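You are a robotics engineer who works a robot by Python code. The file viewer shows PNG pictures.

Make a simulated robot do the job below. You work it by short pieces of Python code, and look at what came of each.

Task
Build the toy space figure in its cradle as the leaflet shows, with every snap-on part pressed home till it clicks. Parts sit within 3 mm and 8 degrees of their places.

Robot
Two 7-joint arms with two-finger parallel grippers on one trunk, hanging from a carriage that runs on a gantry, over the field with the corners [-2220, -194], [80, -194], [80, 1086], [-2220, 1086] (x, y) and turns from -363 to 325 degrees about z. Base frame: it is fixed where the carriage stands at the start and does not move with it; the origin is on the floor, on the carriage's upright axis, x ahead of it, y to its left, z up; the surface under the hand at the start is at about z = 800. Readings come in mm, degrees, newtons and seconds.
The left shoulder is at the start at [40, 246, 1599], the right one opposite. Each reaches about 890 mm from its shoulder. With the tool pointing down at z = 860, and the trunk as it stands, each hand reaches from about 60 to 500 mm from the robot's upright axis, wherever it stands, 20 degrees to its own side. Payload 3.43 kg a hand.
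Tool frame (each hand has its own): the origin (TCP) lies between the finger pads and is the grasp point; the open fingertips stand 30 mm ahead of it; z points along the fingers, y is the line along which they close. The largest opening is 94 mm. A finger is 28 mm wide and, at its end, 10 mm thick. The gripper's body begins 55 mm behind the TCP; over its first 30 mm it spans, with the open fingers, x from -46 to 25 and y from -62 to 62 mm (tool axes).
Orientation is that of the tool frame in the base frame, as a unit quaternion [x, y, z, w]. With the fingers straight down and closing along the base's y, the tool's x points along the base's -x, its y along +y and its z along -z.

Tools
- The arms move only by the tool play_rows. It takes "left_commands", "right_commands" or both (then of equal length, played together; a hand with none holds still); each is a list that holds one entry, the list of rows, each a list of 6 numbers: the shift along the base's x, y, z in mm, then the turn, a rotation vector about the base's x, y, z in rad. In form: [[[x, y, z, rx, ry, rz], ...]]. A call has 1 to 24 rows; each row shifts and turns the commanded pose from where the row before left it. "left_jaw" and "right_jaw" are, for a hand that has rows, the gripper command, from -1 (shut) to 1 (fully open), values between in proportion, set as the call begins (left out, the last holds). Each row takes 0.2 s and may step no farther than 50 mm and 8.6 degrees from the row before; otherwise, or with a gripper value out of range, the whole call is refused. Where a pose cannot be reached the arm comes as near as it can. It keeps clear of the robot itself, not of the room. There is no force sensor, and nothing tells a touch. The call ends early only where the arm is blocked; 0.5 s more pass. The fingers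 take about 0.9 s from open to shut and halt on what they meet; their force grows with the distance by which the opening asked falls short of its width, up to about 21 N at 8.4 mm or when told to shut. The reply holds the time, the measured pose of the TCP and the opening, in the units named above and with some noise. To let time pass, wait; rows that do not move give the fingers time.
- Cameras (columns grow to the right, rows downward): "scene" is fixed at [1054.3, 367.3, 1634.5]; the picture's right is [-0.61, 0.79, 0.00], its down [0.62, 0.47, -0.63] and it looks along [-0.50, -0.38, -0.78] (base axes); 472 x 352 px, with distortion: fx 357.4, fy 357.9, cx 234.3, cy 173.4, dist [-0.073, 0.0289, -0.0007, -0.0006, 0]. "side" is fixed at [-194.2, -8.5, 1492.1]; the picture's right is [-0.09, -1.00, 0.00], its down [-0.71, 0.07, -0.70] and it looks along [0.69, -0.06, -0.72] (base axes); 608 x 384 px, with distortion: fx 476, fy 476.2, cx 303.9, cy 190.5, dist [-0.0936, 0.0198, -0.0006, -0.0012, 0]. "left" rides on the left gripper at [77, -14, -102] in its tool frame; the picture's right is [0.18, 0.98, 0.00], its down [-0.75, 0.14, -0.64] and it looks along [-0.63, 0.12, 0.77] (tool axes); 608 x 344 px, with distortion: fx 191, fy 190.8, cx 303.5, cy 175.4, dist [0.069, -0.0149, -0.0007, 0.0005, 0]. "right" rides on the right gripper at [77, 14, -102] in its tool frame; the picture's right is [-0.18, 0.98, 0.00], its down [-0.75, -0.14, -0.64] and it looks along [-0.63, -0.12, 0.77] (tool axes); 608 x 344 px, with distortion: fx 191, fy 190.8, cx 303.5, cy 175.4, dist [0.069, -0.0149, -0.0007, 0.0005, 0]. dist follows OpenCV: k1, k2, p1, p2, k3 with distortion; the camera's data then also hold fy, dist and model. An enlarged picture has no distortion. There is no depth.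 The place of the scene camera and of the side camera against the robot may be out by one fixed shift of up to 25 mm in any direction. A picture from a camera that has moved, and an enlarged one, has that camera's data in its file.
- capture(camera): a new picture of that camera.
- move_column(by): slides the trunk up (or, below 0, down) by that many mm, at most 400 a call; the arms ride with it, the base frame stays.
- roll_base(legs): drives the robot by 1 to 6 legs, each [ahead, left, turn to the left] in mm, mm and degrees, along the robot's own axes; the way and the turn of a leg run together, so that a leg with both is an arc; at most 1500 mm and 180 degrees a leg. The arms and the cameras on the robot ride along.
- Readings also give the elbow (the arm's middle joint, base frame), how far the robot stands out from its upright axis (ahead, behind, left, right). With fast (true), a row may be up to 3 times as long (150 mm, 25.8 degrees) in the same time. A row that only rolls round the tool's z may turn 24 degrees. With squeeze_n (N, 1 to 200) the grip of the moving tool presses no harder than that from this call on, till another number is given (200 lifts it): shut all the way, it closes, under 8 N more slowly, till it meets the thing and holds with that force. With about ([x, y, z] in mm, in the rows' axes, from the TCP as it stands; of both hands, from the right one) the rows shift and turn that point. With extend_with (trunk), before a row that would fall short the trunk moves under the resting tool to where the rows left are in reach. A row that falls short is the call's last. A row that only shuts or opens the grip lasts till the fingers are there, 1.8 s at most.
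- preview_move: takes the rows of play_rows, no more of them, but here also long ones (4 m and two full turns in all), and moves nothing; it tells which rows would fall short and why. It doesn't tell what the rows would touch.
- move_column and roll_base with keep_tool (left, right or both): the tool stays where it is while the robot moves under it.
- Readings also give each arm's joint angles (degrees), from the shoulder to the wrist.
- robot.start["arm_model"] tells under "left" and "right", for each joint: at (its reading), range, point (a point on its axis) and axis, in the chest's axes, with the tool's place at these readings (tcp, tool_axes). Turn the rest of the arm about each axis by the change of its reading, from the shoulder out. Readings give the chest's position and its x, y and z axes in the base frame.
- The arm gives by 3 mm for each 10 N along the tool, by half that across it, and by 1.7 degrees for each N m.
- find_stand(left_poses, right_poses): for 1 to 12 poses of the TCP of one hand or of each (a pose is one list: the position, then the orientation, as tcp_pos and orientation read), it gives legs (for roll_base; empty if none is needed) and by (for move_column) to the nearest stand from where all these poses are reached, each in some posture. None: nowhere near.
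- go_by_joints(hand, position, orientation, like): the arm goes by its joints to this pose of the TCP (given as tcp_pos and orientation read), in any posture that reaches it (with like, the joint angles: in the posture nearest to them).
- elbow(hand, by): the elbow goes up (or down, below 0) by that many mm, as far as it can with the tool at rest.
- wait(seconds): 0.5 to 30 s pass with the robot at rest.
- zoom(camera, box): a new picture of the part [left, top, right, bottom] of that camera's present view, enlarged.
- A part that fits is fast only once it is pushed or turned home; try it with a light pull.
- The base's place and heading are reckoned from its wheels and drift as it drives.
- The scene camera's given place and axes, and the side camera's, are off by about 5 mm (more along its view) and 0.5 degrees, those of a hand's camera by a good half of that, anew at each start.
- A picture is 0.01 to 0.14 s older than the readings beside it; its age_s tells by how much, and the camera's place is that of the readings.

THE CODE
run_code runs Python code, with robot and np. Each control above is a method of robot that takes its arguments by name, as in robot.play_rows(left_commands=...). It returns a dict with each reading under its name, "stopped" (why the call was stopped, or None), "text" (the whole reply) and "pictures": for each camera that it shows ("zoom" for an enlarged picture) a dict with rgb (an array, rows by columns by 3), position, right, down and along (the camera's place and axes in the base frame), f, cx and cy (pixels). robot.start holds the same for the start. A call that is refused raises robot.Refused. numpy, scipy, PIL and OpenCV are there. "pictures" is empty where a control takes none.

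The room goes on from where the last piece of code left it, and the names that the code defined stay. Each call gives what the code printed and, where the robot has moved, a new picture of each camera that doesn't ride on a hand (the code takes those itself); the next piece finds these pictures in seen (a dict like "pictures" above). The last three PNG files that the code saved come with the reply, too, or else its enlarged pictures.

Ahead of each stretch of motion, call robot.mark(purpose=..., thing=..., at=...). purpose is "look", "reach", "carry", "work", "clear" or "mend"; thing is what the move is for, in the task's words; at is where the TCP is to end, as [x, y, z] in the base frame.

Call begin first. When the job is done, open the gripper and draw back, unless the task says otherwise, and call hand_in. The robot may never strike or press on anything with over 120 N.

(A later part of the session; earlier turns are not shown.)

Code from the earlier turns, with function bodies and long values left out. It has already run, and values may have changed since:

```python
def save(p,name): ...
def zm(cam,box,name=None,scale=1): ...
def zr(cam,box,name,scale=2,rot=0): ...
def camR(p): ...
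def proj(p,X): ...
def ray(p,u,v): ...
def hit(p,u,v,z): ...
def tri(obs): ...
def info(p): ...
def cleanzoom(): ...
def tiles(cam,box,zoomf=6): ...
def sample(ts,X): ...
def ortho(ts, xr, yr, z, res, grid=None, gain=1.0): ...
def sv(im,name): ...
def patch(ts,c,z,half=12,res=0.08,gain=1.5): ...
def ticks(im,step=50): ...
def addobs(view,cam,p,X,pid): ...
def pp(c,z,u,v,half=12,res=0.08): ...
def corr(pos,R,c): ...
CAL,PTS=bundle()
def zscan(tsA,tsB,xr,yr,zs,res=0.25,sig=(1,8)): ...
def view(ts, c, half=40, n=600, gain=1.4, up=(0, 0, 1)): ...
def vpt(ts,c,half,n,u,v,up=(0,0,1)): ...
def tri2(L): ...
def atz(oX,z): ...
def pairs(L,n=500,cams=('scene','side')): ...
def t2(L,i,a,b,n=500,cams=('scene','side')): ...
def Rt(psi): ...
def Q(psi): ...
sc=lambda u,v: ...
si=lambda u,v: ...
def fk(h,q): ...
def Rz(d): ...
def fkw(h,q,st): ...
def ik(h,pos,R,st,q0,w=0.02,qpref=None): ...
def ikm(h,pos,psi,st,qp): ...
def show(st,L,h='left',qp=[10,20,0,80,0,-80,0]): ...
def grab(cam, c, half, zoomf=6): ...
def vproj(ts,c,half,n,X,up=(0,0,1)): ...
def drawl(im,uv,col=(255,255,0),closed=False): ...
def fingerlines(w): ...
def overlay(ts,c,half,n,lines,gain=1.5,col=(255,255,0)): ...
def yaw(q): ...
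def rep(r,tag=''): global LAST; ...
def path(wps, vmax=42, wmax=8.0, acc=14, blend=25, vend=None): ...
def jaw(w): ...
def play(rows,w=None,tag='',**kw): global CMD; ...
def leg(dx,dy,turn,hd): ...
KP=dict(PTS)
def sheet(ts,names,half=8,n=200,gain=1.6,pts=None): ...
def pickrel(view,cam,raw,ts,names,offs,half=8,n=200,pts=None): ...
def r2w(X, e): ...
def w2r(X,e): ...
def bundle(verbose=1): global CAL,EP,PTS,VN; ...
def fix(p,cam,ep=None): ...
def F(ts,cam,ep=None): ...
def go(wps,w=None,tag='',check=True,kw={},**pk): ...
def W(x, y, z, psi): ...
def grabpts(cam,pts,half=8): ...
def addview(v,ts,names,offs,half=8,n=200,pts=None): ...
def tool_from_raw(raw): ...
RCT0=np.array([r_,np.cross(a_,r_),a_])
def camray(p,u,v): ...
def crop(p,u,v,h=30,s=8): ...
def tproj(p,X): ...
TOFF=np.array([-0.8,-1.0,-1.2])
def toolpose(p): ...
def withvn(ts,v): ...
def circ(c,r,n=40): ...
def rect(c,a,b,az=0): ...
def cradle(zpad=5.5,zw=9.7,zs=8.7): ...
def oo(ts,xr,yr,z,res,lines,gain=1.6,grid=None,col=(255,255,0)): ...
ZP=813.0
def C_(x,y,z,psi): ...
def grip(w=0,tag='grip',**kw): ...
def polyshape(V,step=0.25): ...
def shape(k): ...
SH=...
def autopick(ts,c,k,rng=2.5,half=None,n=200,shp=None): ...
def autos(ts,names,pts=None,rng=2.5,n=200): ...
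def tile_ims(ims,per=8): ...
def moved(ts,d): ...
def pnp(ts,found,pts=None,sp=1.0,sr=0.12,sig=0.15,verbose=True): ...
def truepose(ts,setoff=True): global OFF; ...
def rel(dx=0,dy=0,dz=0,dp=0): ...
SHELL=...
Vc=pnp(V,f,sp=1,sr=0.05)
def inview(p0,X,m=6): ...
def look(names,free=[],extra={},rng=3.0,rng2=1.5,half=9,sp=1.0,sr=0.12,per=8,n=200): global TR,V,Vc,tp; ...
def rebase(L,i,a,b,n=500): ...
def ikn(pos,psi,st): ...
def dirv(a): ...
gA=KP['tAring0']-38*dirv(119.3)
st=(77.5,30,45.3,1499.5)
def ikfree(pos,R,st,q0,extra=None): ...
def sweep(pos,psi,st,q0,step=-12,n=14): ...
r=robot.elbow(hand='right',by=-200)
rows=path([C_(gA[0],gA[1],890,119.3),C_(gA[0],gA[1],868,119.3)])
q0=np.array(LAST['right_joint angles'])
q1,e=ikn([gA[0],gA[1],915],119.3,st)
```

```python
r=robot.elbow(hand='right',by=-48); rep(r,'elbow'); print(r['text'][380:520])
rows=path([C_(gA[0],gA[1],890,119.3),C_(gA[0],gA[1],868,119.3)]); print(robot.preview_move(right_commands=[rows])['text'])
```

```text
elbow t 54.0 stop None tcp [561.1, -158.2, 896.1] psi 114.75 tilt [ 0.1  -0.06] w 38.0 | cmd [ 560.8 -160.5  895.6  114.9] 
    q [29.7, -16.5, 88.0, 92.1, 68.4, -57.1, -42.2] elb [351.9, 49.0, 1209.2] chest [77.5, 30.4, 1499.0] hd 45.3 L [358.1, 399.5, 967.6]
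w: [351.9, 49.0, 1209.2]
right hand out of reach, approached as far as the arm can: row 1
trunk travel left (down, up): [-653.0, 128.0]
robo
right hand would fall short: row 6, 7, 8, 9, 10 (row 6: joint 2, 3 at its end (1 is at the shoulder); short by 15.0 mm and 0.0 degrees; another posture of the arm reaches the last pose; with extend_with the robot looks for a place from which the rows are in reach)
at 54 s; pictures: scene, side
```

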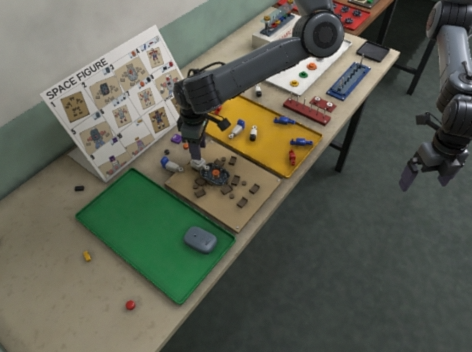

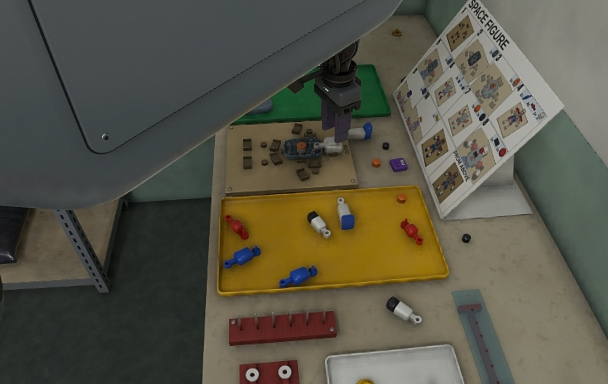

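```python
q0=np.array(LAST['right_joint angles'])
def dev(q1):
    P=np.array([fkw('right',q0+(q1-q0)*t,st)[0] for t in np.linspace(0,1,21)]); a,b=P[0],P[-1]; u=(b-a)/np.linalg.norm(b-a)
    s=np.clip((P-a)@u,0,np.linalg.norm(b-a)); return np.linalg.norm(P-a-s[:,None]*u,axis=1).max().round(0),P[:,2].min().round(0)
for pos in ([gA[0],gA[1],915],[400,-40,930],[450,-80,930]):
    q,e=ikn(pos,119.3,st); print(pos)
    for j5 in (0,20,40,55,65):
        q=ikfree(np.array(pos,float),Rt(119.3),st,q,lambda q,pts:(q[4]-j5)); print('  ',q.round(0),fkw('right',q,st)[2][3].round(0),dev(q))
```

```text
[np.float64(304.8694894777669), np.float64(31.422467224237714), 915]
   [-35.  22. -28. 117.  -0. -76. 141.] [ 249. -307. 1221.] (np.float64(272.0), np.float64(895.0))
   [-37.  17. -29. 116.  20. -76. 119.] [ 218. -298. 1219.] (np.float64(232.0), np.float64(895.0))
   [-38.   9. -28. 115.  40. -74.  95.] [ 178. -273. 1216.] (np.float64(182.0), np.float64(895.0))
   [-39.  -6. -21. 114.  55. -69.  66.] [ 115. -219. 1222.] (np.float64(107.0), np.float64(895.0))
   [-39. -15. -16. 113.  61. -65.  51.] [  85. -179. 1228.] (np.float64(71.0), np.float64(895.0))
[400, -40, 930]
   [-42.  -9.  10. 120.   0. -78.  93.] [ 107. -224. 1228.] (np.float64(125.0), np.float64(895.0))
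   [-40. -12.   8. 120.  20. -77.  72.] [  98. -202. 1226.] (np.float64(102.0), np.float64(895.0))
   [-37. -17.   8. 119.  40. -76.  50.] [  93. -168. 1221.] (np.float64(76.0), np.float64(895.0))
   [-32. -24.  12. 117.  55. -73.  29.] [  89. -119. 1218.] (np.float64(47.0), np.float64(895.0))
   [-20. -38.  27. 117.  64. -67.   3.] [  93.  -27. 1230.] (np.float64(22.0), np.float64(895.0))
[450, -80, 930]
   [-32. -19.  28. 118.   0. -81.  72.] [ 106. -151. 1210.] (np.float64(83.0), np.float64(895.0))
   [-31. -21.  25. 117.  20. -80.  54.] [ 107. -139. 1208.] (np.float64(71.0), np.float64(895.0))
   [-27. -22.  24. 116.  40. -80.  35.] [ 115. -121. 1203.] (np.float64(57.0), np.float64(895.0))
   [-23. -23.  25. 115.  55. -79.  19.] [ 124. -100. 1198.] (np.float64(44.0), np.float64(895.0))
   [-19. -26.  29. 114.  65. -77.   5.] [ 134.  -73. 1196.] (np.float64(33.0), np.float64(895.0))
at 54 s; pictures: none, as the robot has not moved
```

```python
tgt=C_(gA[0],gA[1],915,119.3)
q,e=ikn(tgt[:3],119.3,st); q=ikfree(np.array(tgt[:3]),Rt(119.3),st,q,lambda q,pts:(q[4]-25)); q=ikfree(np.array(tgt[:3]),Rt(119.3),st,q,lambda q,pts:(q[4]-48)); print(q.round(0),dev(q))
robot.mark(purpose="reach",thing="thigh",at=[305,31.4,846])
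r=robot.go_by_joints(hand='right',position=[float(v) for v in tgt[:3]],orientation=[float(v) for v in Q(tgt[3])],like=[float(v) for v in q])
CMD=np.array(tgt); rep(r,'joints')
SH['tAring']=SH['tBring']=SH['redA']=SH['uBring']=SH['shinY']=('c',6.5)
f1,f2=look(['tAring0','redA0','tBring0','shinY0'],half=12)
save(zm('right',[200,20,400,160]),'b.png')
```

```text
[-38.   4. -26. 115.  48. -72.  82.] (np.float64(152.0), np.float64(895.0))
joints t 57.9 stop None tcp [305.7, 30.0, 916.5] psi 119.07 tilt [ 0.04 -0.16] w 38.0 | cmd [305.67  30.92 915.6  119.2 ] 
    q [-38.4, 2.5, -25.4, 114.3, 49.7, -71.9, 79.8] elb [148.8, -252.1, 1217.9] chest [76.7, 29.4, 1500.5] hd 45.3 L [358.0, 399.5, 967.5]
true tcp [305.95  28.78 916.04] psi 119.07 tilt [ 0.04 -0.17] OFF [-0.28  2.14 -0.44  0.13]
pnp shift [-1.46  1.82 -0.57] turn [-0.23 -0.21  0.15] res {'tAring0': 0.14, 'redA0': 0.71, 'tBring0': 0.35, 'shinY0': 1.46}
true tcp [305.07  30.26 915.85] psi 119.23 tilt [ 0.25 -0.39] OFF [ 0.6   0.66 -0.25 -0.03]
at 58 s; pictures: scene, side, a.png, b.png
```

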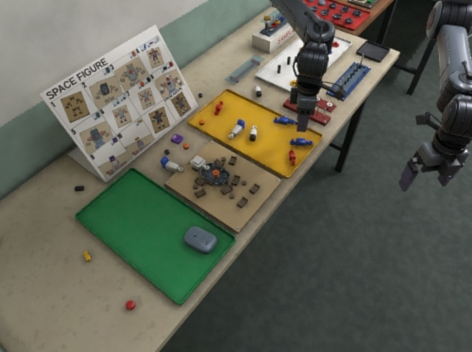

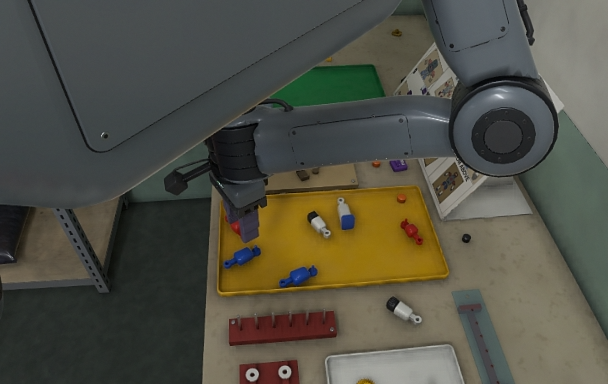

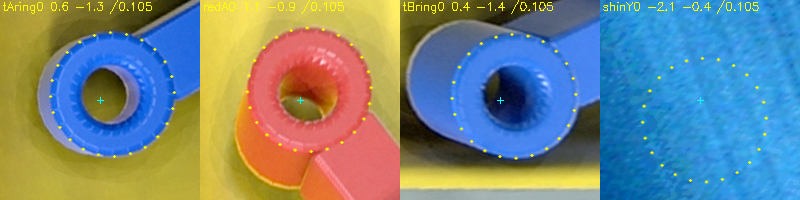

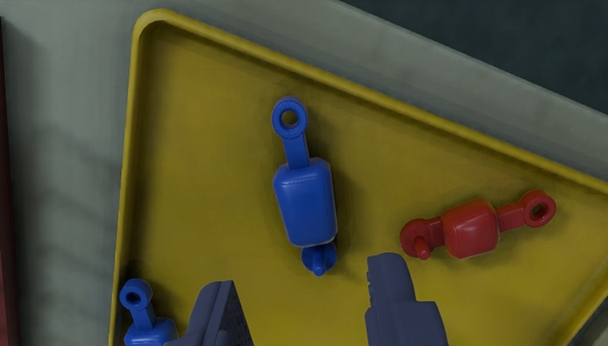

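```python
OFF=np.array([0.5,0.3,0.3,0.0])
r=go([C_(gA[0],gA[1],845.7,119.3)],tag='down',acc=8,vmax=24,vend=5)
r=grip(0)
def inhand(k,X,z_in=None,rng=3.0):
    V=grabpts('right',[X],12); tp,TR=truepose(V,False)
    zt=np.mean([tp[2],LAST['right_tcp_pos'][2],CMD[2]-0.5])
    X2=np.array([X[0],X[1],X[2]+tp[2]-zt])
    Y,s,im=autopick(V,X2,k,rng,n=240); v=(Y-tp)@TR; print(k,'in hand',v.round(2)); return v,im
v_in,im1=inhand('ring',KP['tAring0'])
v_tip,im2=inhand('tip',KP['tAring0']-58.2*dirv(119.3)+[0,0,6])
sv(np.hstack([im1,im2]),'a.png')
print('angle in hand',np.degrees(np.arctan2(*(v_in-v_tip)[1::-1])))
```

```text
down t 59.6 stop None tcp [305.2, 33.3, 846.5] psi 119.07 tilt [-0.02 -0.26] w 38.0 | cmd [305.37  31.72 846.   119.3 ] 
    q [-37.6, -8.5, -12.5, 101.0, 31.3, -61.5, 83.0] elb [116.2, -201.6, 1219.6] chest [76.7, 29.4, 1500.4] hd 45.3 L [358.1, 399.6, 967.5]
grip t 60.4 stop None tcp [305.3, 33.5, 846.6] psi 119.59 tilt [ 0.04 -0.16] w 21.6 | cmd [305.37  31.72 846.   119.3 ] 
    q [-37.6, -8.3, -12.6, 101.0, 31.2, -61.5, 82.8] elb [116.2, -201.6, 1219.6] chest [76.8, 29.4, 1500.4] hd 45.3 L [358.1, 399.5, 967.6]
true tcp [305.72  32.04 845.13] psi 119.59 tilt [ 0.04 -0.09] OFF [-0.35 -0.32  0.87 -0.29]
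ring in hand [37.76  0.9  26.97]
true tcp [305.72  32.04 845.13] psi 119.59 tilt [ 0.04 -0.09] OFF [-0.35 -0.32  0.87 -0.29]
tip in hand [-20.54  -0.57  21.07]
angle in hand 1.4526868393373105
at 60 s; pictures: scene, side, a.png
```

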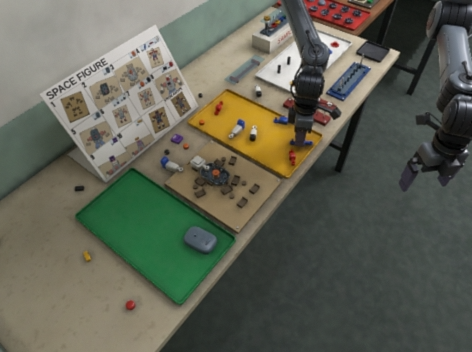

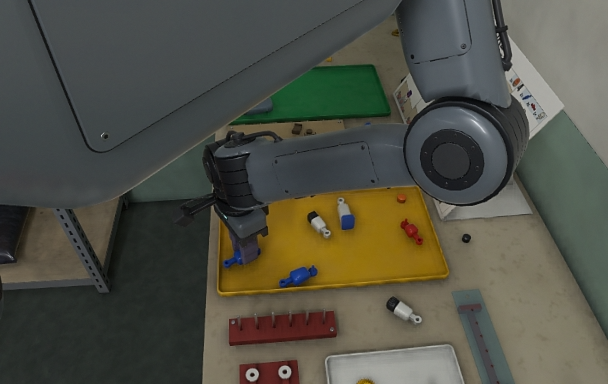

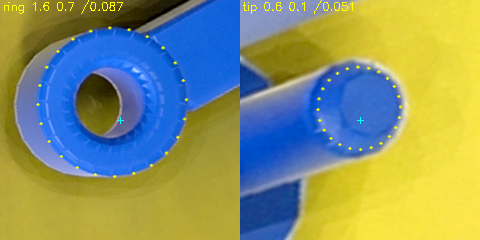

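```python
def tcp_for(Xw,v,psi): return np.asarray(Xw,float)-Rt(psi)@v
def az(d): return np.degrees(np.arctan2(d[1],d[0]))%360
ang=np.degrees(np.arctan2(*(v_in-v_tip)[1::-1]))
psi=az(KP['peg3']-KP['pad1'])+ang; T=tcp_for([*KP['peg3'][:2],846.5],v_in,psi); print(psi,T)
OFF=np.array([0.8,-0.3,0.5,-0.1])
robot.mark(purpose="carry",thing="thigh",at=[float(T[0]),float(T[1]),860])
r=go([C_(305.5,32,886,119.3),C_(T[0],T[1],886,psi),C_(*T,psi)],tag='carry')
f1,f2=look(['pad2','pad3','pad0','screw0','screw2'],['peg1','peg2','peg3','peg4','peg5'],dict(ring=v_in,tip=v_tip))
save(zm('right',[200,20,400,160]),'b.png')
```

```text
253.24559745300866 [592.89963359 -28.40558535 873.46796842]
carry t 65.0 stop None tcp [594.2, -28.7, 873.7] psi -106.83 tilt [-0.12 -0.23] w 21.2 | cmd [593.7  -28.71 873.97 253.15] 
    q [-9.5, 10.1, 24.2, 83.9, -51.4, -73.3, -0.7] elb [313.6, -184.7, 1168.3] chest [76.8, 29.4, 1500.0] hd 45.3 L [358.1, 399.5, 967.6]
true tcp [593.87 -28.32 874.37] psi 253.35 tilt [-0.09 -0.22] OFF [-0.17 -0.38 -0.4  -0.21]
pnp shift [ 0.6   1.63 -0.65] turn [-0.03  0.01 -0.12] res {'pad3': 0.19, 'pad0': 0.12, 'screw0': 3.28, 'screw2': 0.42}
true tcp [594.61 -26.83 873.67] psi 253.23 tilt [-0.1  -0.25] OFF [-0.91 -1.88  0.29 -0.09]
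peg1 [568.95 -90.74 835.5 ] moved [-1.2  -0.44]
peg2 [557.71 -64.64 834.5 ] moved [-1.44 -0.34]
peg3 [579.03 -66.38 834.5 ] moved [-2.12 -2.08]
ring world [582.74 -62.82 846.88] in hand [37.75  0.97 26.97]
tip world [601.07  -7.44 852.51] in hand [-20.53  -0.6   21.07]
at 65 s; pictures: scene, side, a.png, b.png
```

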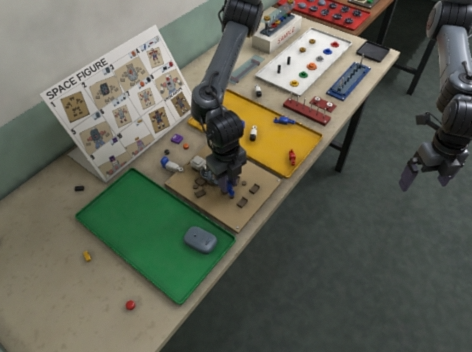

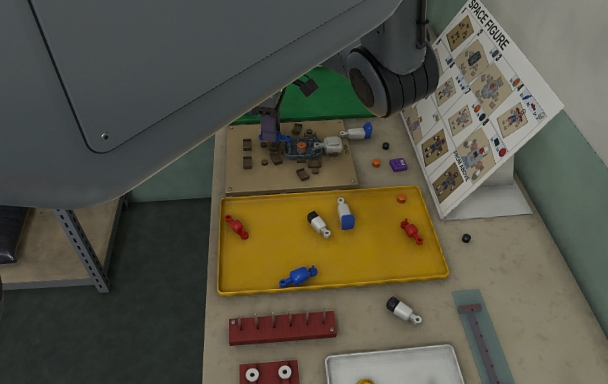

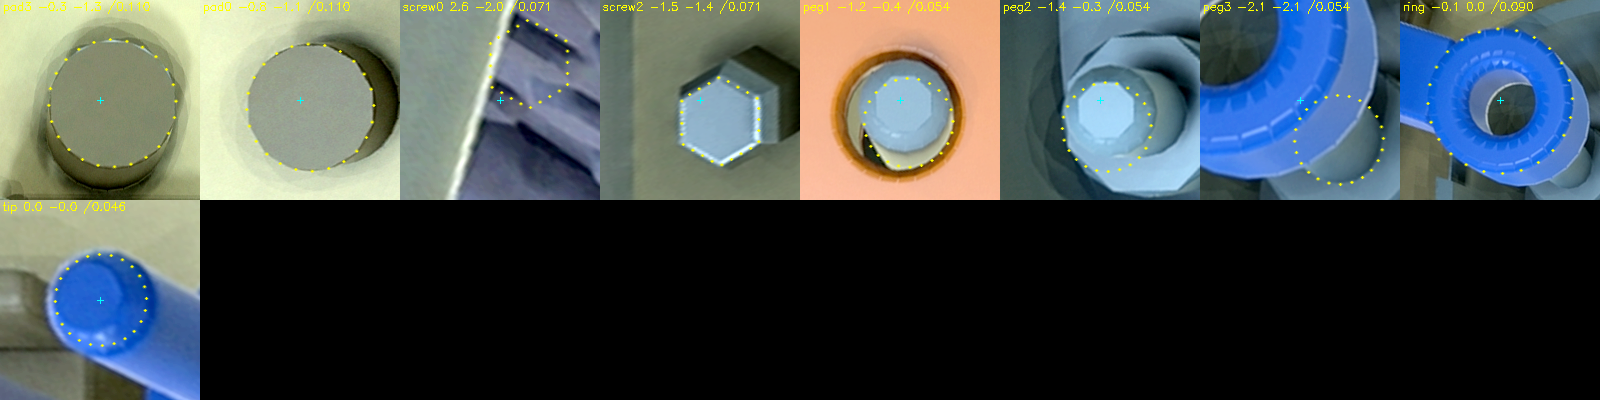

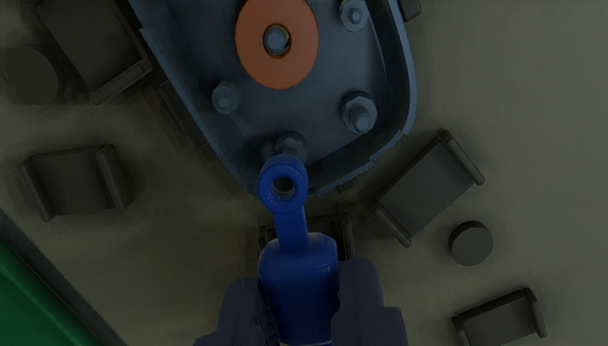

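```python
SH['peg']=('z',(2.45,-0.45),(1.55,0.55)); SH['tip']=('z',(2.25,-0.45),(1.4,0.5)); SH['fpeg']=('z',(2.3,-0.45),(1.45,0.5))
SH['ring']=('z',(6.45,-0.1),(3.95,0.0))
_ap=autopick
def autopick(ts,c,k,rng=2.5,half=None,n=200,shp=None):
    s=SH[k.rstrip('0123456789')]
    if s[0]=='z' and shp is None:
        t=(c-ts[0]['position'])[:2]/(ts[0]['position'][2]-c[2]); shp=[]
        for r_,dz in s[1:]:
            P,N=polyshape(circ([0,0,0],r_,32)[:,:2],10); shp.append((P+dz*t,N))
    return _ap(ts,c,k,rng,half,n,shp)
r=go([rel(-1.7,-1.7,-1.5)],tag='align',acc=3)
f1,f2=look(['pad2','pad3','pad0','screw2'],['peg1','peg2'],dict(ring=v_in,tip=v_tip),rng2=1.0)
```

```text
align t 65.7 stop None tcp [591.6, -30.4, 873.1] psi -106.83 tilt [-0.02 -0.16] w 21.2 | cmd [592.   -30.41 872.47 253.15] 
    q [-10.0, 10.2, 24.2, 84.1, -51.2, -72.9, -0.7] elb [310.7, -186.6, 1167.9] chest [76.8, 29.4, 1500.0] hd 45.3 L [358.1, 399.4, 967.5]
true tcp [592.52 -30.98 871.71] psi 253.13 tilt [-0.1  -0.18] OFF [-0.52  0.58  0.76  0.01]
pnp shift [0.01 0.99 0.43] turn [ 0.02 -0.02 -0.04] res {'pad3': 0.09, 'pad0': 0.25, 'screw2': 0.14}
true tcp [592.63 -29.98 872.19] psi 253.09 tilt [-0.08 -0.15] OFF [-0.63 -0.43  0.28  0.05]
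peg1 [570.03 -90.54 835.5 ] moved [-0.12 -0.24]
peg2 [558.79 -64.72 834.5 ] moved [-0.36 -0.42]
ring world [580.7  -65.79 845.33] in hand [37.65  0.98 26.97]
tip world [599.06  -9.89 851.05] in hand [-21.16  -0.33  21.07]
at 66 s; pictures: scene, side, a.png
```

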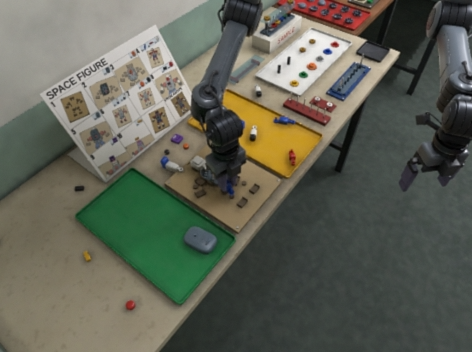

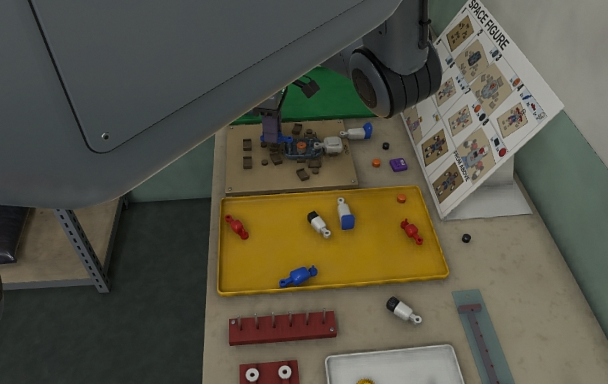

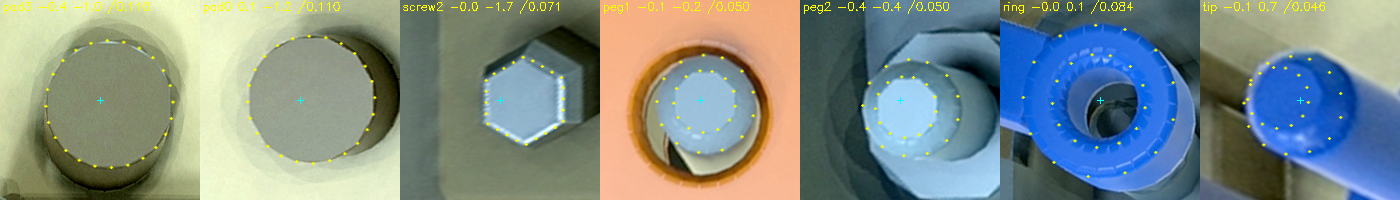

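```python
r=go([rel(0.1,0.6,-2),rel(0.1,0.6,-12.6)],tag='insert',acc=3,vmax=6)
f1,f2=look(['pad2','pad3','pad0','screw2'],['peg1','peg2','peg3'],dict(ring=v_in,tip=v_tip),rng2=1.0)
G=grab('side',[588,-45,828],45); sv(np.hstack([view(G,[588,-45,828],45,500,1.6),view(Vc,[582,-62,830],18,500,1.6)]),'b.png')
```

```text
insert t 66.8 stop None tcp [592.7, -29.8, 859.1] psi -106.83 tilt [-0.02 -0.16] w 21.2 | cmd [592.1  -29.81 859.87 253.15] 
    q [-10.0, 11.9, 21.4, 81.6, -47.9, -70.3, -1.3] elb [320.6, -192.5, 1169.0] chest [76.7, 29.4, 1500.1] hd 45.3 L [358.1, 399.5, 967.6]
true tcp [593.25 -29.7  859.48] psi 253.14 tilt [-0.08 -0.13] OFF [-1.15 -0.1   0.39  0.  ]
pnp shift [-0.68  0.97 -0.13] turn [-0.   -0.02 -0.09] res {'pad3': 0.07, 'pad0': 0.27, 'screw2': 0.16}
true tcp [592.71 -28.8  859.36] psi 253.05 tilt [-0.07 -0.14] OFF [-0.61 -1.    0.51  0.09]
peg1 [570.15 -91.08 835.5 ] moved [ 0.   -0.78]
peg2 [558.89 -65.3  834.5 ] moved [-0.26 -1.  ]
peg3 [580.79 -65.02 834.5 ] moved [-0.36 -0.72]
ring world [580.76 -64.68 832.5 ] in hand [37.73  0.95 26.96]
tip world [599.38  -8.85 838.24] in hand [-21.09  -0.57  21.07]
at 67 s; pictures: scene, side, a.png, b.png
```

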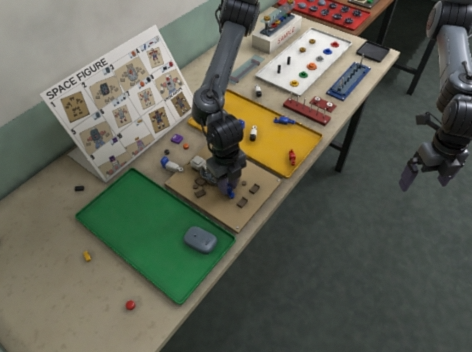

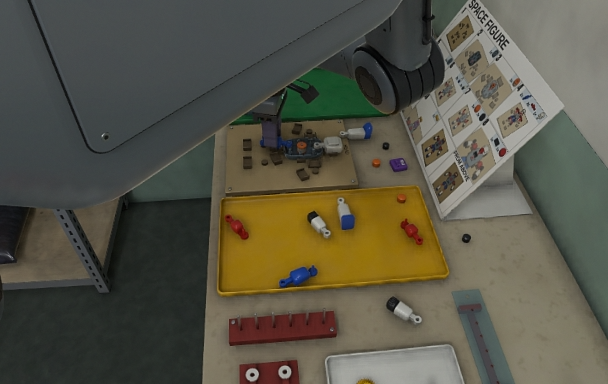

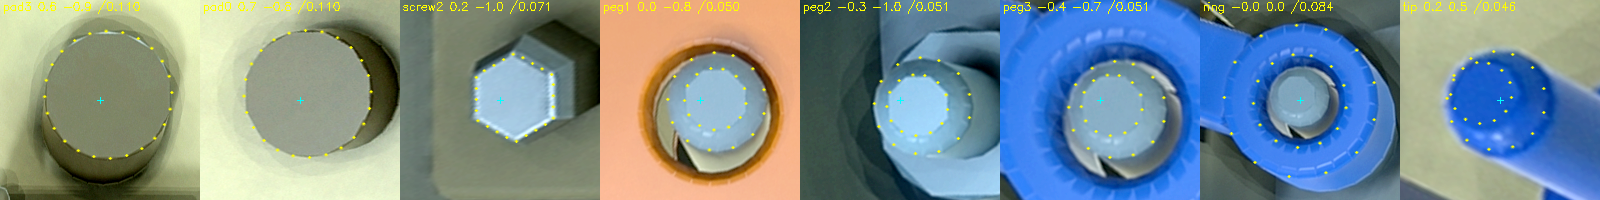

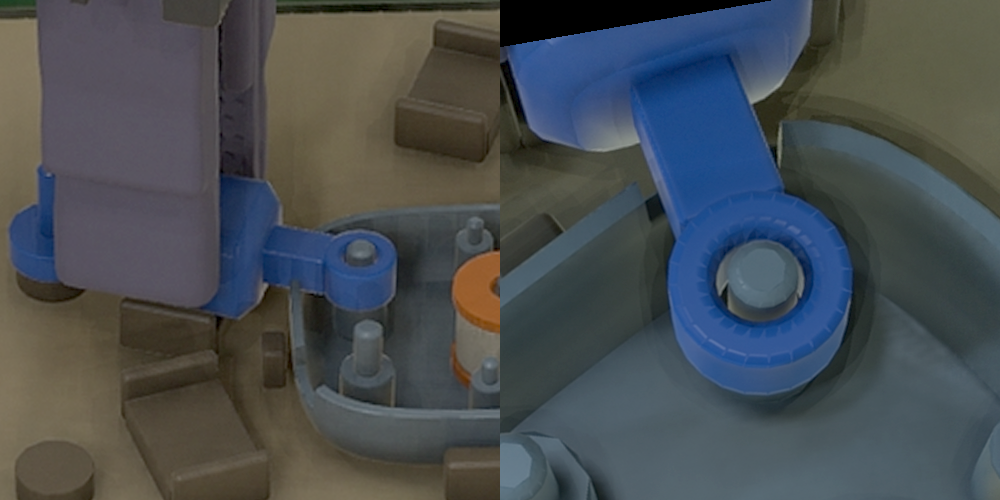

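```python
def setshell(x,y):
    for i in range(6): KP['peg%d'%i]=np.array([x,y,ZP])+list(SHELL.values())[i]
setshell(570.0,-93.15)
robot.mark(purpose="clear",thing="thigh",at=[593,-29,885])
r=grip(34,'open')
gB=KP['tBring0']-38*dirv(113.8); print(gB)
OFF=np.array([0.3,-0.3,0.3,0.0])
robot.mark(purpose="reach",thing="second thigh",at=[float(gB[0]),float(gB[1]),846])
r=go([rel(0,0,30),C_(gB[0],gB[1],889,113.8),C_(gB[0],gB[1],866,113.8)],tag='to tB')
f1,f2=look(['tBring0'],half=12,sr=0.05)
save(zm('right',[200,20,400,160]),'b.png')
```

```text
open t 67.5 stop None tcp [592.6, -29.8, 859.0] psi -106.83 tilt [-0.02 -0.16] w 34.2 | cmd [592.1  -29.81 859.87 253.15] 
    q [-10.0, 11.9, 21.4, 81.6, -47.9, -70.3, -1.3] elb [320.6, -192.5, 1169.0] chest [76.8, 29.4, 1500.0] hd 45.3 L [358.1, 399.5, 967.6]
[254.60908194 -64.16892375 818.69891626]
to tB t 72.2 stop None tcp [255.0, -65.2, 867.0] psi 114.08 tilt [0. 0.] w 34.2 | cmd [254.91 -64.47 866.3  113.8 ] 
    q [-55.9, -8.6, -6.2, 111.1, 17.2, -54.1, 93.6] elb [61.3, -260.8, 1288.0] chest [76.8, 29.4, 1500.9] hd 45.3 L [358.1, 399.4, 967.5]
true tcp [254.12 -65.58 867.02] psi 114.06 tilt [-0.04 -0.02] OFF [ 0.79  1.11 -0.72 -0.26]
pnp shift [ 1.39 -0.54  0.14] turn [-0.   -0.01  0.  ] res {'tBring0': 0.03}
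true tcp [255.53 -66.13 867.16] psi 114.06 tilt [-0.03 -0.03] OFF [-0.63  1.66 -0.86 -0.26]
at 72 s; pictures: scene, side, a.png, b.png
```

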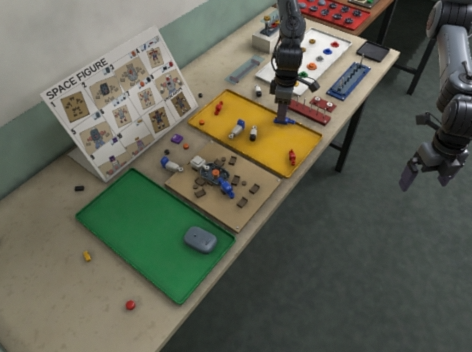

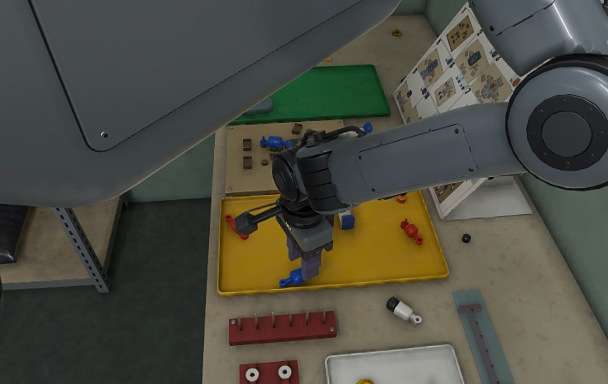

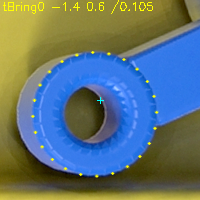

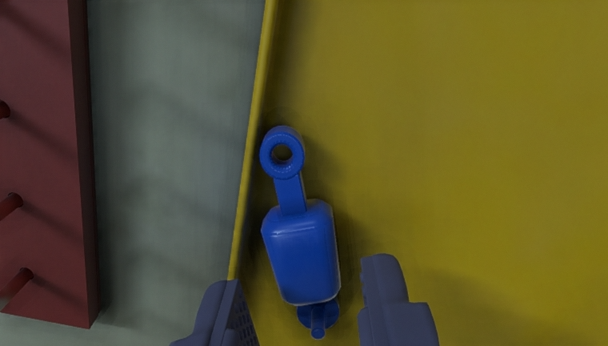

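```python
OFF=np.array([-0.2,0.7,-0.1,-0.1])
r=go([C_(gB[0],gB[1],846.2,113.8)],tag='down',acc=6,vmax=14,vend=4)
r=grip(0)
v_in,im1=inhand('ring',KP['tBring0'])
SH['tip']=('c',2.35)
v_tip,im2=inhand('tip',KP['tBring0']-58.2*dirv(113.8)+[0,0,5.7])
sv(np.hstack([im1,im2]),'a.png')
ang=np.degrees(np.arctan2(*(v_in-v_tip)[1::-1])); print('angle in hand',ang)
```

```text
down t 73.3 stop None tcp [254.3, -64.0, 846.1] psi 113.92 tilt [0. 0.] w 34.2 | cmd [254.41 -63.47 846.1  113.7 ] 
    q [-53.6, -9.2, -5.0, 106.6, 15.6, -52.0, 94.4] elb [65.0, -253.9, 1278.9] chest [76.8, 29.4, 1500.9] hd 45.3 L [358.1, 399.5, 967.5]
grip t 74.1 stop None tcp [254.4, -63.9, 846.1] psi 113.92 tilt [0. 0.] w 21.3 | cmd [254.41 -63.47 846.1  113.7 ] 
    q [-53.6, -9.2, -5.0, 106.6, 15.6, -52.0, 94.4] elb [65.8, -252.6, 1277.6] chest [76.8, 29.4, 1500.9] hd 45.3 L [358.1, 399.5, 967.6]
true tcp [254.14 -65.29 845.87] psi 113.97 tilt [0.04 0.04] OFF [ 0.26  1.82  0.23 -0.27]
ring in hand [38.15  0.23 27.17]
true tcp [254.14 -65.29 845.87] psi 113.97 tilt [0.04 0.04] OFF [ 0.26  1.82  0.23 -0.27]
tip in hand [-19.92   0.51  21.45]
angle in hand -0.2779086996624255
at 74 s; pictures: scene, side, a.png
```

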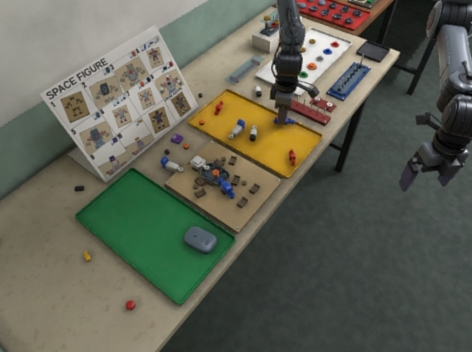

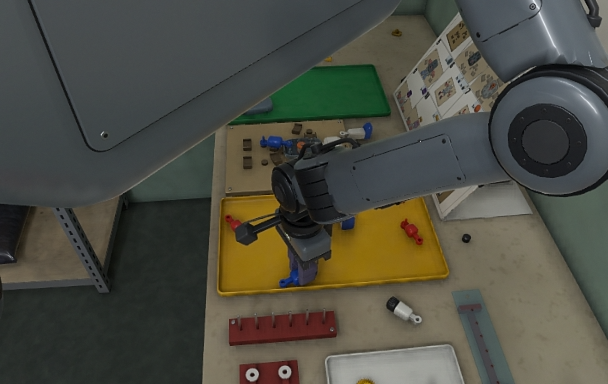

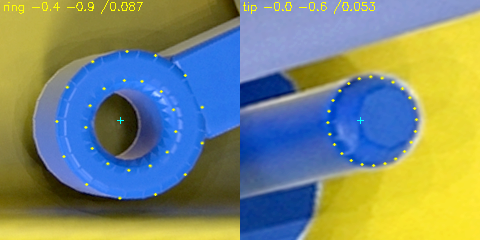

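```python
psi=az(KP['peg2']-KP['pad0'])+ang; T=tcp_for([*KP['peg2'][:2],846.0],v_in,psi); print(psi,T)
OFF=np.array([-0.6,-0.9,0.4,0.0])
robot.mark(purpose="carry",thing="second thigh",at=[float(T[0]),float(T[1]),860])
r=go([rel(0,0,40),C_(T[0],T[1],886,psi),C_(*T,psi)],tag='carry')
f1,f2=look(['pad2','pad3','pad1','screw0','screw2'],['peg1','peg3'],dict(ring=v_in,tip=v_tip),rng2=1.0)
```

```text
287.6862965711013 [547.6246192  -28.68521675 873.17119653]
carry t 79.4 stop None tcp [537.7, -31.8, 883.9] psi -77.18 tilt [-0.23 -0.11] w 21.3 | cmd [538.76 -30.54 884.11 282.77] 
    q [-15.5, 33.3, -2.7, 92.3, -63.6, -54.7, 14.0] elb [380.4, -277.3, 1219.7] chest [76.6, 29.4, 1500.1] hd 45.3 L [357.9, 399.5, 967.5]
carry t 80.2 stop None tcp [546.5, -29.5, 872.6] psi -72.34 tilt [0.16 0.02] w 21.3 | cmd [547.02 -29.59 873.57 287.69] 
    q [-13.8, 34.6, -5.5, 89.4, -60.3, -52.7, 7.6] elb [391.6, -274.0, 1219.9] chest [76.8, 29.5, 1500.1] hd 45.3 L [358.1, 399.6, 967.6]
true tcp [547.74 -29.33 873.34] psi 287.69 tilt [0.06 0.04] OFF [-0.72 -0.26  0.23 -0.01]
pnp shift [1.3  1.32 1.35] turn [-0.09  0.6   0.1 ] res {'pad1': 3.0, 'screw0': 0.72, 'screw2': 0.21}
true tcp [547.84 -28.18 874.66] psi 287.79 tilt [-0.53 -0.05] OFF [-0.82 -1.41 -1.08 -0.1 ]
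peg1 [571.14 -90.12 835.5 ] moved [1.14 0.98]
peg3 [581.8  -63.76 834.5 ] moved [0.8  1.34]
ring world [559.01 -64.63 847.41] in hand [38.18  0.26 27.17]
tip world [541.01  -9.44 853.25] in hand [-19.88   0.58  21.45]
at 80 s; pictures: scene, side, a.png
```

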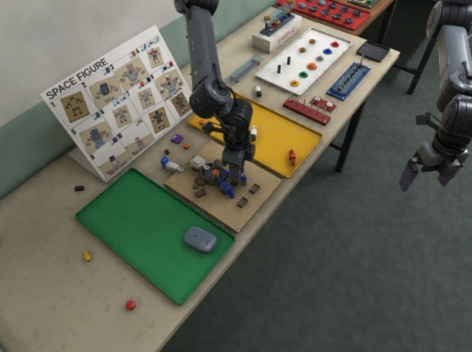

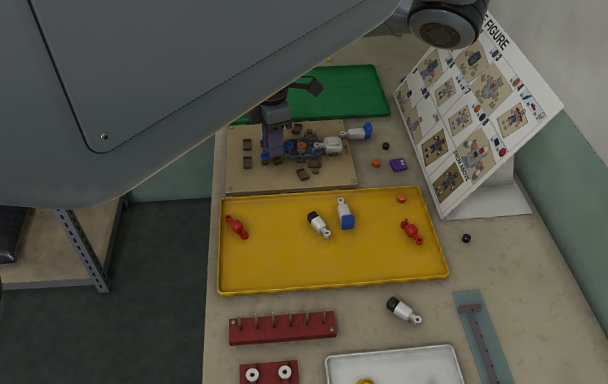

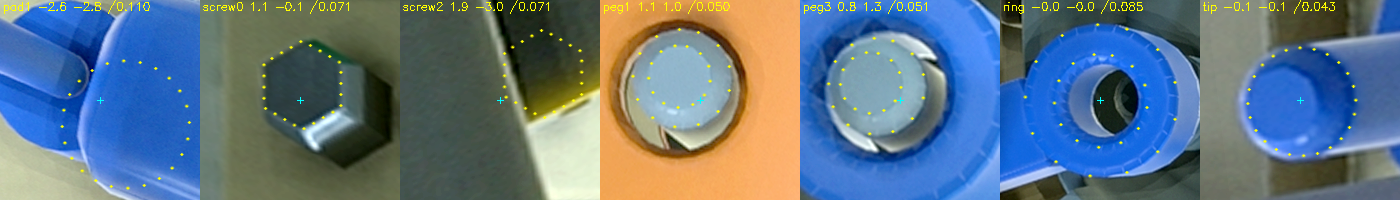

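```python
f1,f2=look(['peg1','peg3','screw0'],[],dict(ring=v_in,tip=v_tip),rng2=1.0)
e=f2['ring']-KP['peg2']; print('err',e.round(2))
assert np.hypot(*e[:2])<2
r=go([rel(-0.8*e[0],-0.8*e[1],-2),rel(-0.8*e[0],-0.8*e[1],832.4-f2['ring'][2])],tag='insert',acc=2.5,vmax=6)
f1,f2=look(['screw0','peg1','peg3'],['peg2'],dict(ring=v_in,tip=v_tip),rng2=1.0)
G=grab('side',[556,-45,828],45); sv(np.hstack([view(G,[556,-45,828],45,500,1.6),view(Vc,[558,-62,830],18,500,1.6)]),'b.png')
```

```text
true tcp [547.74 -29.33 873.34] psi 287.69 tilt [0.06 0.04] OFF [-0.72 -0.26  0.23 -0.01]
pnp shift [-0.95  0.21 -0.15] turn [ 0.02  0.02 -0.01] res {'peg1': 0.2, 'peg3': 0.21, 'screw0': 0.02}
true tcp [546.76 -29.08 873.23] psi 287.68 tilt [0.04 0.06] OFF [ 0.26 -0.51  0.35  0.  ]
ring world [558.16 -65.51 846.03] in hand [38.19  0.24 27.17]
tip world [540.19 -10.29 851.79] in hand [-19.88   0.58  21.45]
err [-0.84 -0.41 11.53]
insert t 81.4 stop None tcp [548.9, -28.9, 860.0] psi -72.34 tilt [0.16 0.02] w 21.3 | cmd [547.7  -29.26 859.94 287.69] 
    q [-13.0, 34.5, -7.1, 86.8, -56.9, -51.8, 4.9] elb [388.9, -272.6, 1217.4] chest [76.8, 29.4, 1500.1] hd 45.3 L [358.2, 399.5, 967.6]
true tcp [547.86 -29.5  859.74] psi 287.62 tilt [0.01 0.11] OFF [-0.16  0.24  0.21  0.07]
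pnp shift [0.22 0.66 0.54] turn [ 0.05 -0.02  0.03] res {'screw0': 0.04, 'peg1': 0.12, 'peg3': 0.16}
true tcp [548.06 -28.75 860.35] psi 287.65 tilt [0.03 0.16] OFF [-0.37 -0.51 -0.41  0.04]
peg2 [558.84 -65.2  834.5 ] moved [-0.16 -0.1 ]
ring world [559.49 -65.06 833.08] in hand [38.12  0.16 27.18]
tip world [541.45  -9.85 838.95] in hand [-19.97   0.59  21.45]
at 81 s; pictures: scene, side, a.png, b.png
```

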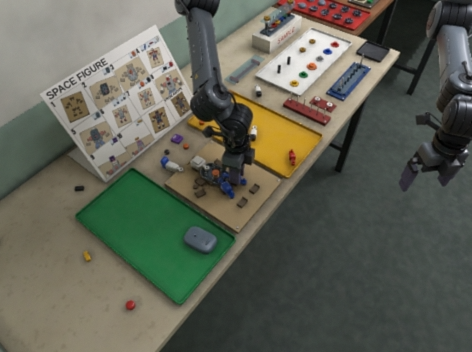

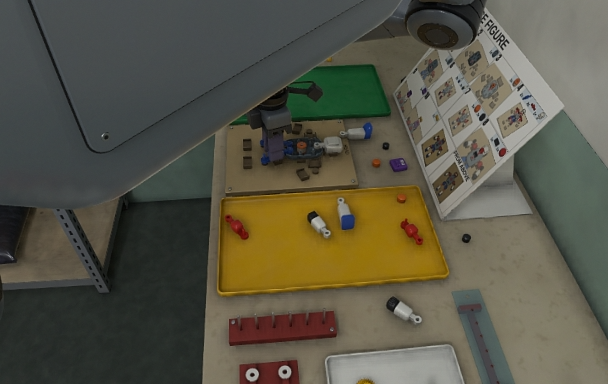

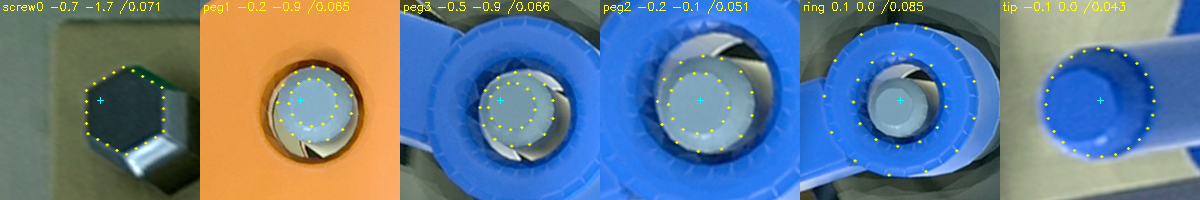

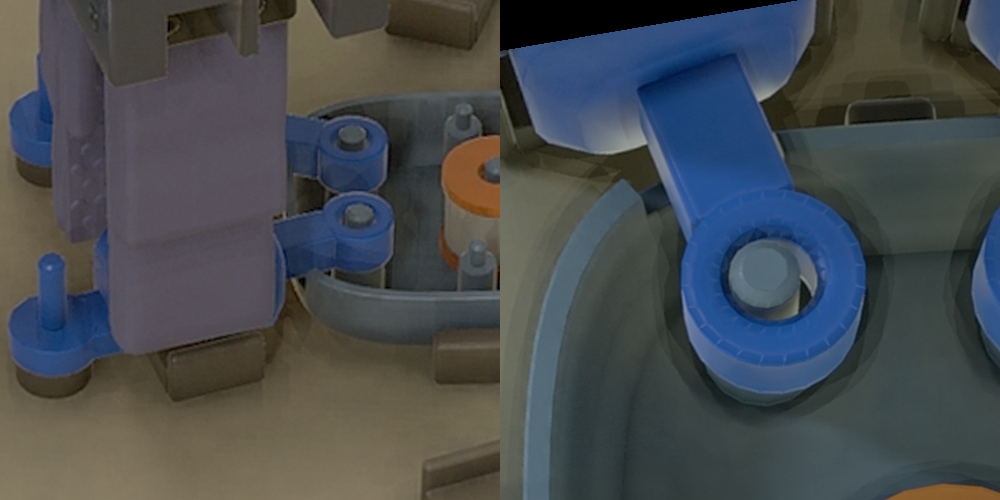

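```python
r=go([rel(-0.3,0,-0.4)],tag='seat',acc=3)
robot.mark(purpose="clear",thing="second thigh",at=[548,-29,885])
r=grip(27,'open')
r=go([rel(0,0,16)],tag='up',acc=8)
gU=KP['redA0']-31*dirv(37.8); print(gU)
OFF=np.array([0.0,-0.2,0.1,0.0])
robot.mark(purpose="reach",thing="upper arm",at=[float(gU[0]),float(gU[1]),845])
r=go([C_(530,-22,884,281),C_(gU[0],gU[1],884,217.8),C_(gU[0],gU[1],864,217.8)],w=34,tag='to uA')
f1,f2=look(['redA0'],half=12,sr=0.05)
save(zm('right',[200,20,400,200]),'b.png')
```

```text
seat t 81.7 stop None tcp [548.8, -28.9, 860.0] psi -72.34 tilt [0.16 0.02] w 21.3 | cmd [547.4  -29.26 859.54 287.69] 
    q [-13.1, 34.5, -7.1, 86.9, -56.8, -51.8, 4.9] elb [390.8, -270.2, 1220.4] chest [76.9, 29.4, 1500.1] hd 45.3 L [358.3, 399.5, 967.5]
open t 82.7 stop None tcp [547.8, -28.9, 859.8] psi -72.34 tilt [0.16 0.02] w 27.7 | cmd [547.4  -29.26 859.54 287.69] 
    q [-13.2, 34.5, -7.2, 86.8, -56.5, -51.7, 4.7] elb [391.5, -272.3, 1219.4] chest [76.7, 29.4, 1500.0] hd 45.3 L [358.1, 399.5, 967.6]
up t 83.6 stop None tcp [546.8, -30.1, 875.5] psi -72.34 tilt [0.23 0.12] w 27.7 | cmd [547.4  -29.26 875.54 287.69] 
    q [-13.9, 34.8, -5.4, 89.8, -60.8, -52.8, 8.1] elb [387.6, -279.0, 1219.8] chest [76.8, 29.4, 1500.1] hd 45.3 L [358.2, 399.5, 967.6]
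[367.77669884  45.27088498 818.59202793]
to uA t 86.5 stop None tcp [365.8, 44.2, 863.1] psi -141.93 tilt [ 0.25 -0.03] w 34.2 | cmd [367.78  45.07 864.1  217.8 ] 
    q [-26.4, 19.1, -19.3, 103.3, -22.0, -70.5, 54.0] elb [268.2, -273.9, 1197.7] chest [76.7, 29.4, 1500.1] hd 45.3 L [358.1, 399.4, 967.5]
true tcp [366.66  41.73 863.94] psi 218.12 tilt [ 0.24 -0.1 ] OFF [ 1.11  3.34  0.16 -0.32]
pnp shift [-0.19  2.14  0.43] turn [ 0.01 -0.    0.01] res {'redA0': 0.03}
true tcp [366.47  43.9  864.37] psi 218.12 tilt [ 0.24 -0.09] OFF [ 1.3   1.17 -0.27 -0.32]
at 86 s; pictures: scene, side, a.png, b.png
```

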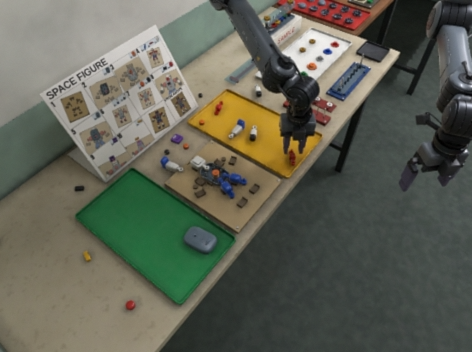

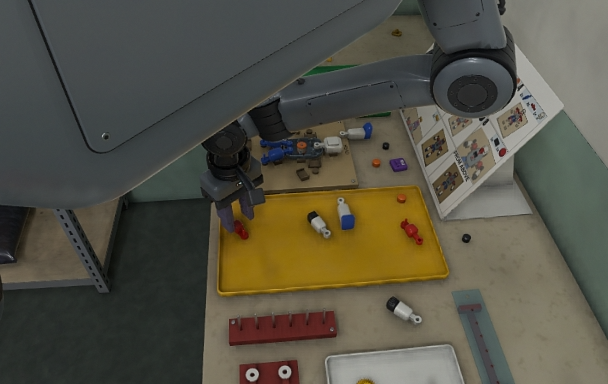

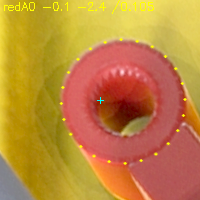

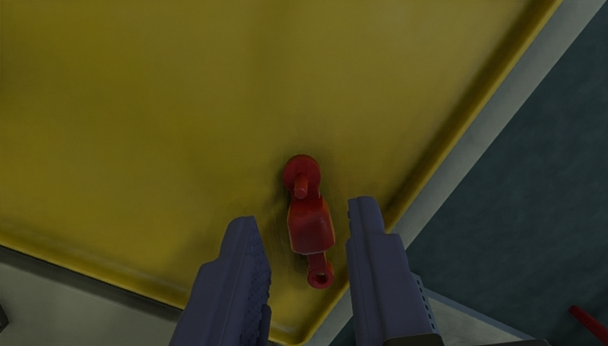

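```python
OFF=np.array([0.6,0.4,0.1,-0.2])
r=go([C_(gU[0],gU[1],845.4,217.8)],tag='down',acc=6,vmax=14,vend=4)
r=grip(0)
v_in,im1=inhand('ring',KP['redA0'])
v_tip,im2=inhand('tip',KP['redA0']-47.8*dirv(37.8)+[0,0,5.7])
sv(np.hstack([im1,im2]),'a.png')
ang=np.degrees(np.arctan2(*(v_in-v_tip)[1::-1])); print('angle in hand',ang,np.linalg.norm((v_in-v_tip)[:2]))
```

```text
down t 87.5 stop None tcp [366.7, 45.5, 845.5] psi -142.30 tilt [ 0.25 -0.03] w 34.2 | cmd [368.38  45.67 845.5  217.6 ] 
    q [-24.7, 19.5, -21.2, 99.4, -19.9, -67.9, 53.7] elb [276.4, -263.6, 1193.5] chest [76.7, 29.4, 1500.1] hd 45.3 L [358.1, 399.5, 967.5]
grip t 88.2 stop None tcp [366.7, 45.6, 845.5] psi -142.30 tilt [ 0.25 -0.03] w 18.4 | cmd [368.38  45.67 845.5  217.6 ] 
    q [-24.7, 19.5, -21.2, 99.3, -19.9, -67.9, 53.7] elb [276.4, -263.6, 1193.5] chest [76.8, 29.4, 1500.1] hd 45.3 L [358.1, 399.5, 967.5]
true tcp [366.95  44.85 844.  ] psi 217.69 tilt [ 0.2  -0.07] OFF [ 1.43  0.82  1.5  -0.09]
ring in hand [-30.15   0.25  26.3 ]
true tcp [366.95  44.85 844.  ] psi 217.69 tilt [ 0.2  -0.07] OFF [ 1.43  0.82  1.5  -0.09]
tip in hand [17.17  0.28 20.51]
angle in hand -179.9602028104063 47.32280974911208
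at 88 s; pictures: scene, side, a.png
```

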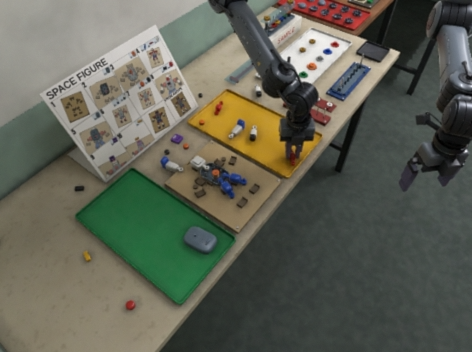

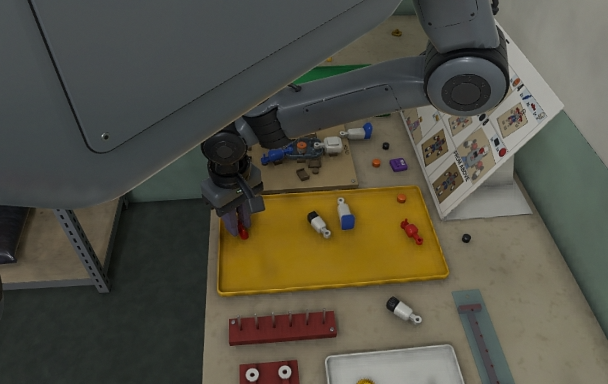

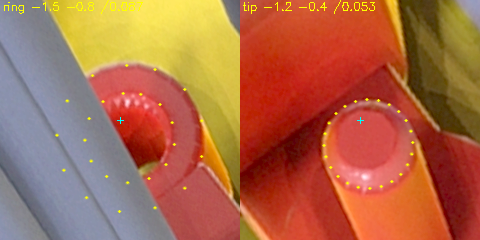

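```python
def redepth(v,z):
    c=corr(np.array([77,14,-102.]),RCT0,CAL['right'])[0]-TOFF; return c+(v-c)*(z-c[2])/(v[2]-c[2])
v_in=redepth(v_in,26.9); v_tip=redepth(v_tip,21.1); print(v_in,v_tip)
psi=179.7; T=tcp_for([*KP['peg5'][:2],846.0],v_in,psi); print(psi,T)
OFF=np.array([-0.3,-0.3,0.4,0.0])
robot.mark(purpose="carry",thing="upper arm",at=[float(T[0]),float(T[1]),860])
r=go([rel(0,0,40),C_(T[0],T[1],885,psi),C_(*T,psi)],tag='carry')
f1,f2=look(['peg2','peg3','peg0','screw2','screw3'],[],dict(ring=v_in,tip=v_tip),rng2=1.0)
print('err',(f2['ring']-KP['peg5']).round(2))
G=grab('side',[535,-114,835],40); G2=grab('scene',[535,-114,835],40)
LN=[circ(f2['ring'],6.45),circ(f2['tip'],2.3),circ(KP['peg5'],2.4)]
sv(np.hstack([overlay(g,[535,-114,835],40,600,LN,1.6) for g in (G,G2)]),'b.png')
```

```text
[-30.65776832   0.17023879  26.9       ] [16.87607728  0.20048522 21.1       ]
179.7 [ 522.24176057 -114.20971349  872.9       ]
carry t 90.5 stop None tcp [524.1, -116.0, 873.0] psi 179.89 tilt [0.11 0.11] w 18.4 | cmd [ 521.94 -114.51  873.3   179.7 ] 
    q [-23.5, -0.1, 36.4, 96.4, -46.7, -71.2, 56.5] elb [214.3, -208.3, 1178.4] chest [76.8, 29.4, 1500.3] hd 45.3 L [358.1, 399.4, 967.5]
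true tcp [ 524.38 -117.75  872.35] psi 179.86 tilt [ 0.02 -0.1 ] OFF [-2.44  3.24  0.95 -0.16]
pnp shift [ 0.02  1.   -0.03] turn [ 0.12 -0.03 -0.06] res {'peg2': 0.19, 'peg3': 0.02, 'peg0': 0.26, 'screw3': 0.07}
true tcp [ 524.43 -116.6   872.32] psi 179.80 tilt [0.05 0.02] OFF [-2.49  2.09  0.98 -0.1 ]
ring world [ 555.46 -116.69  845.45] in hand [-3.10e+01  1.00e-02  2.69e+01]
tip world [ 507.62 -116.32  851.21] in hand [16.84  0.22 21.1 ]
err [ 2.56 -2.49 10.95]
at 90 s; pictures: scene, side, a.png, b.png
```

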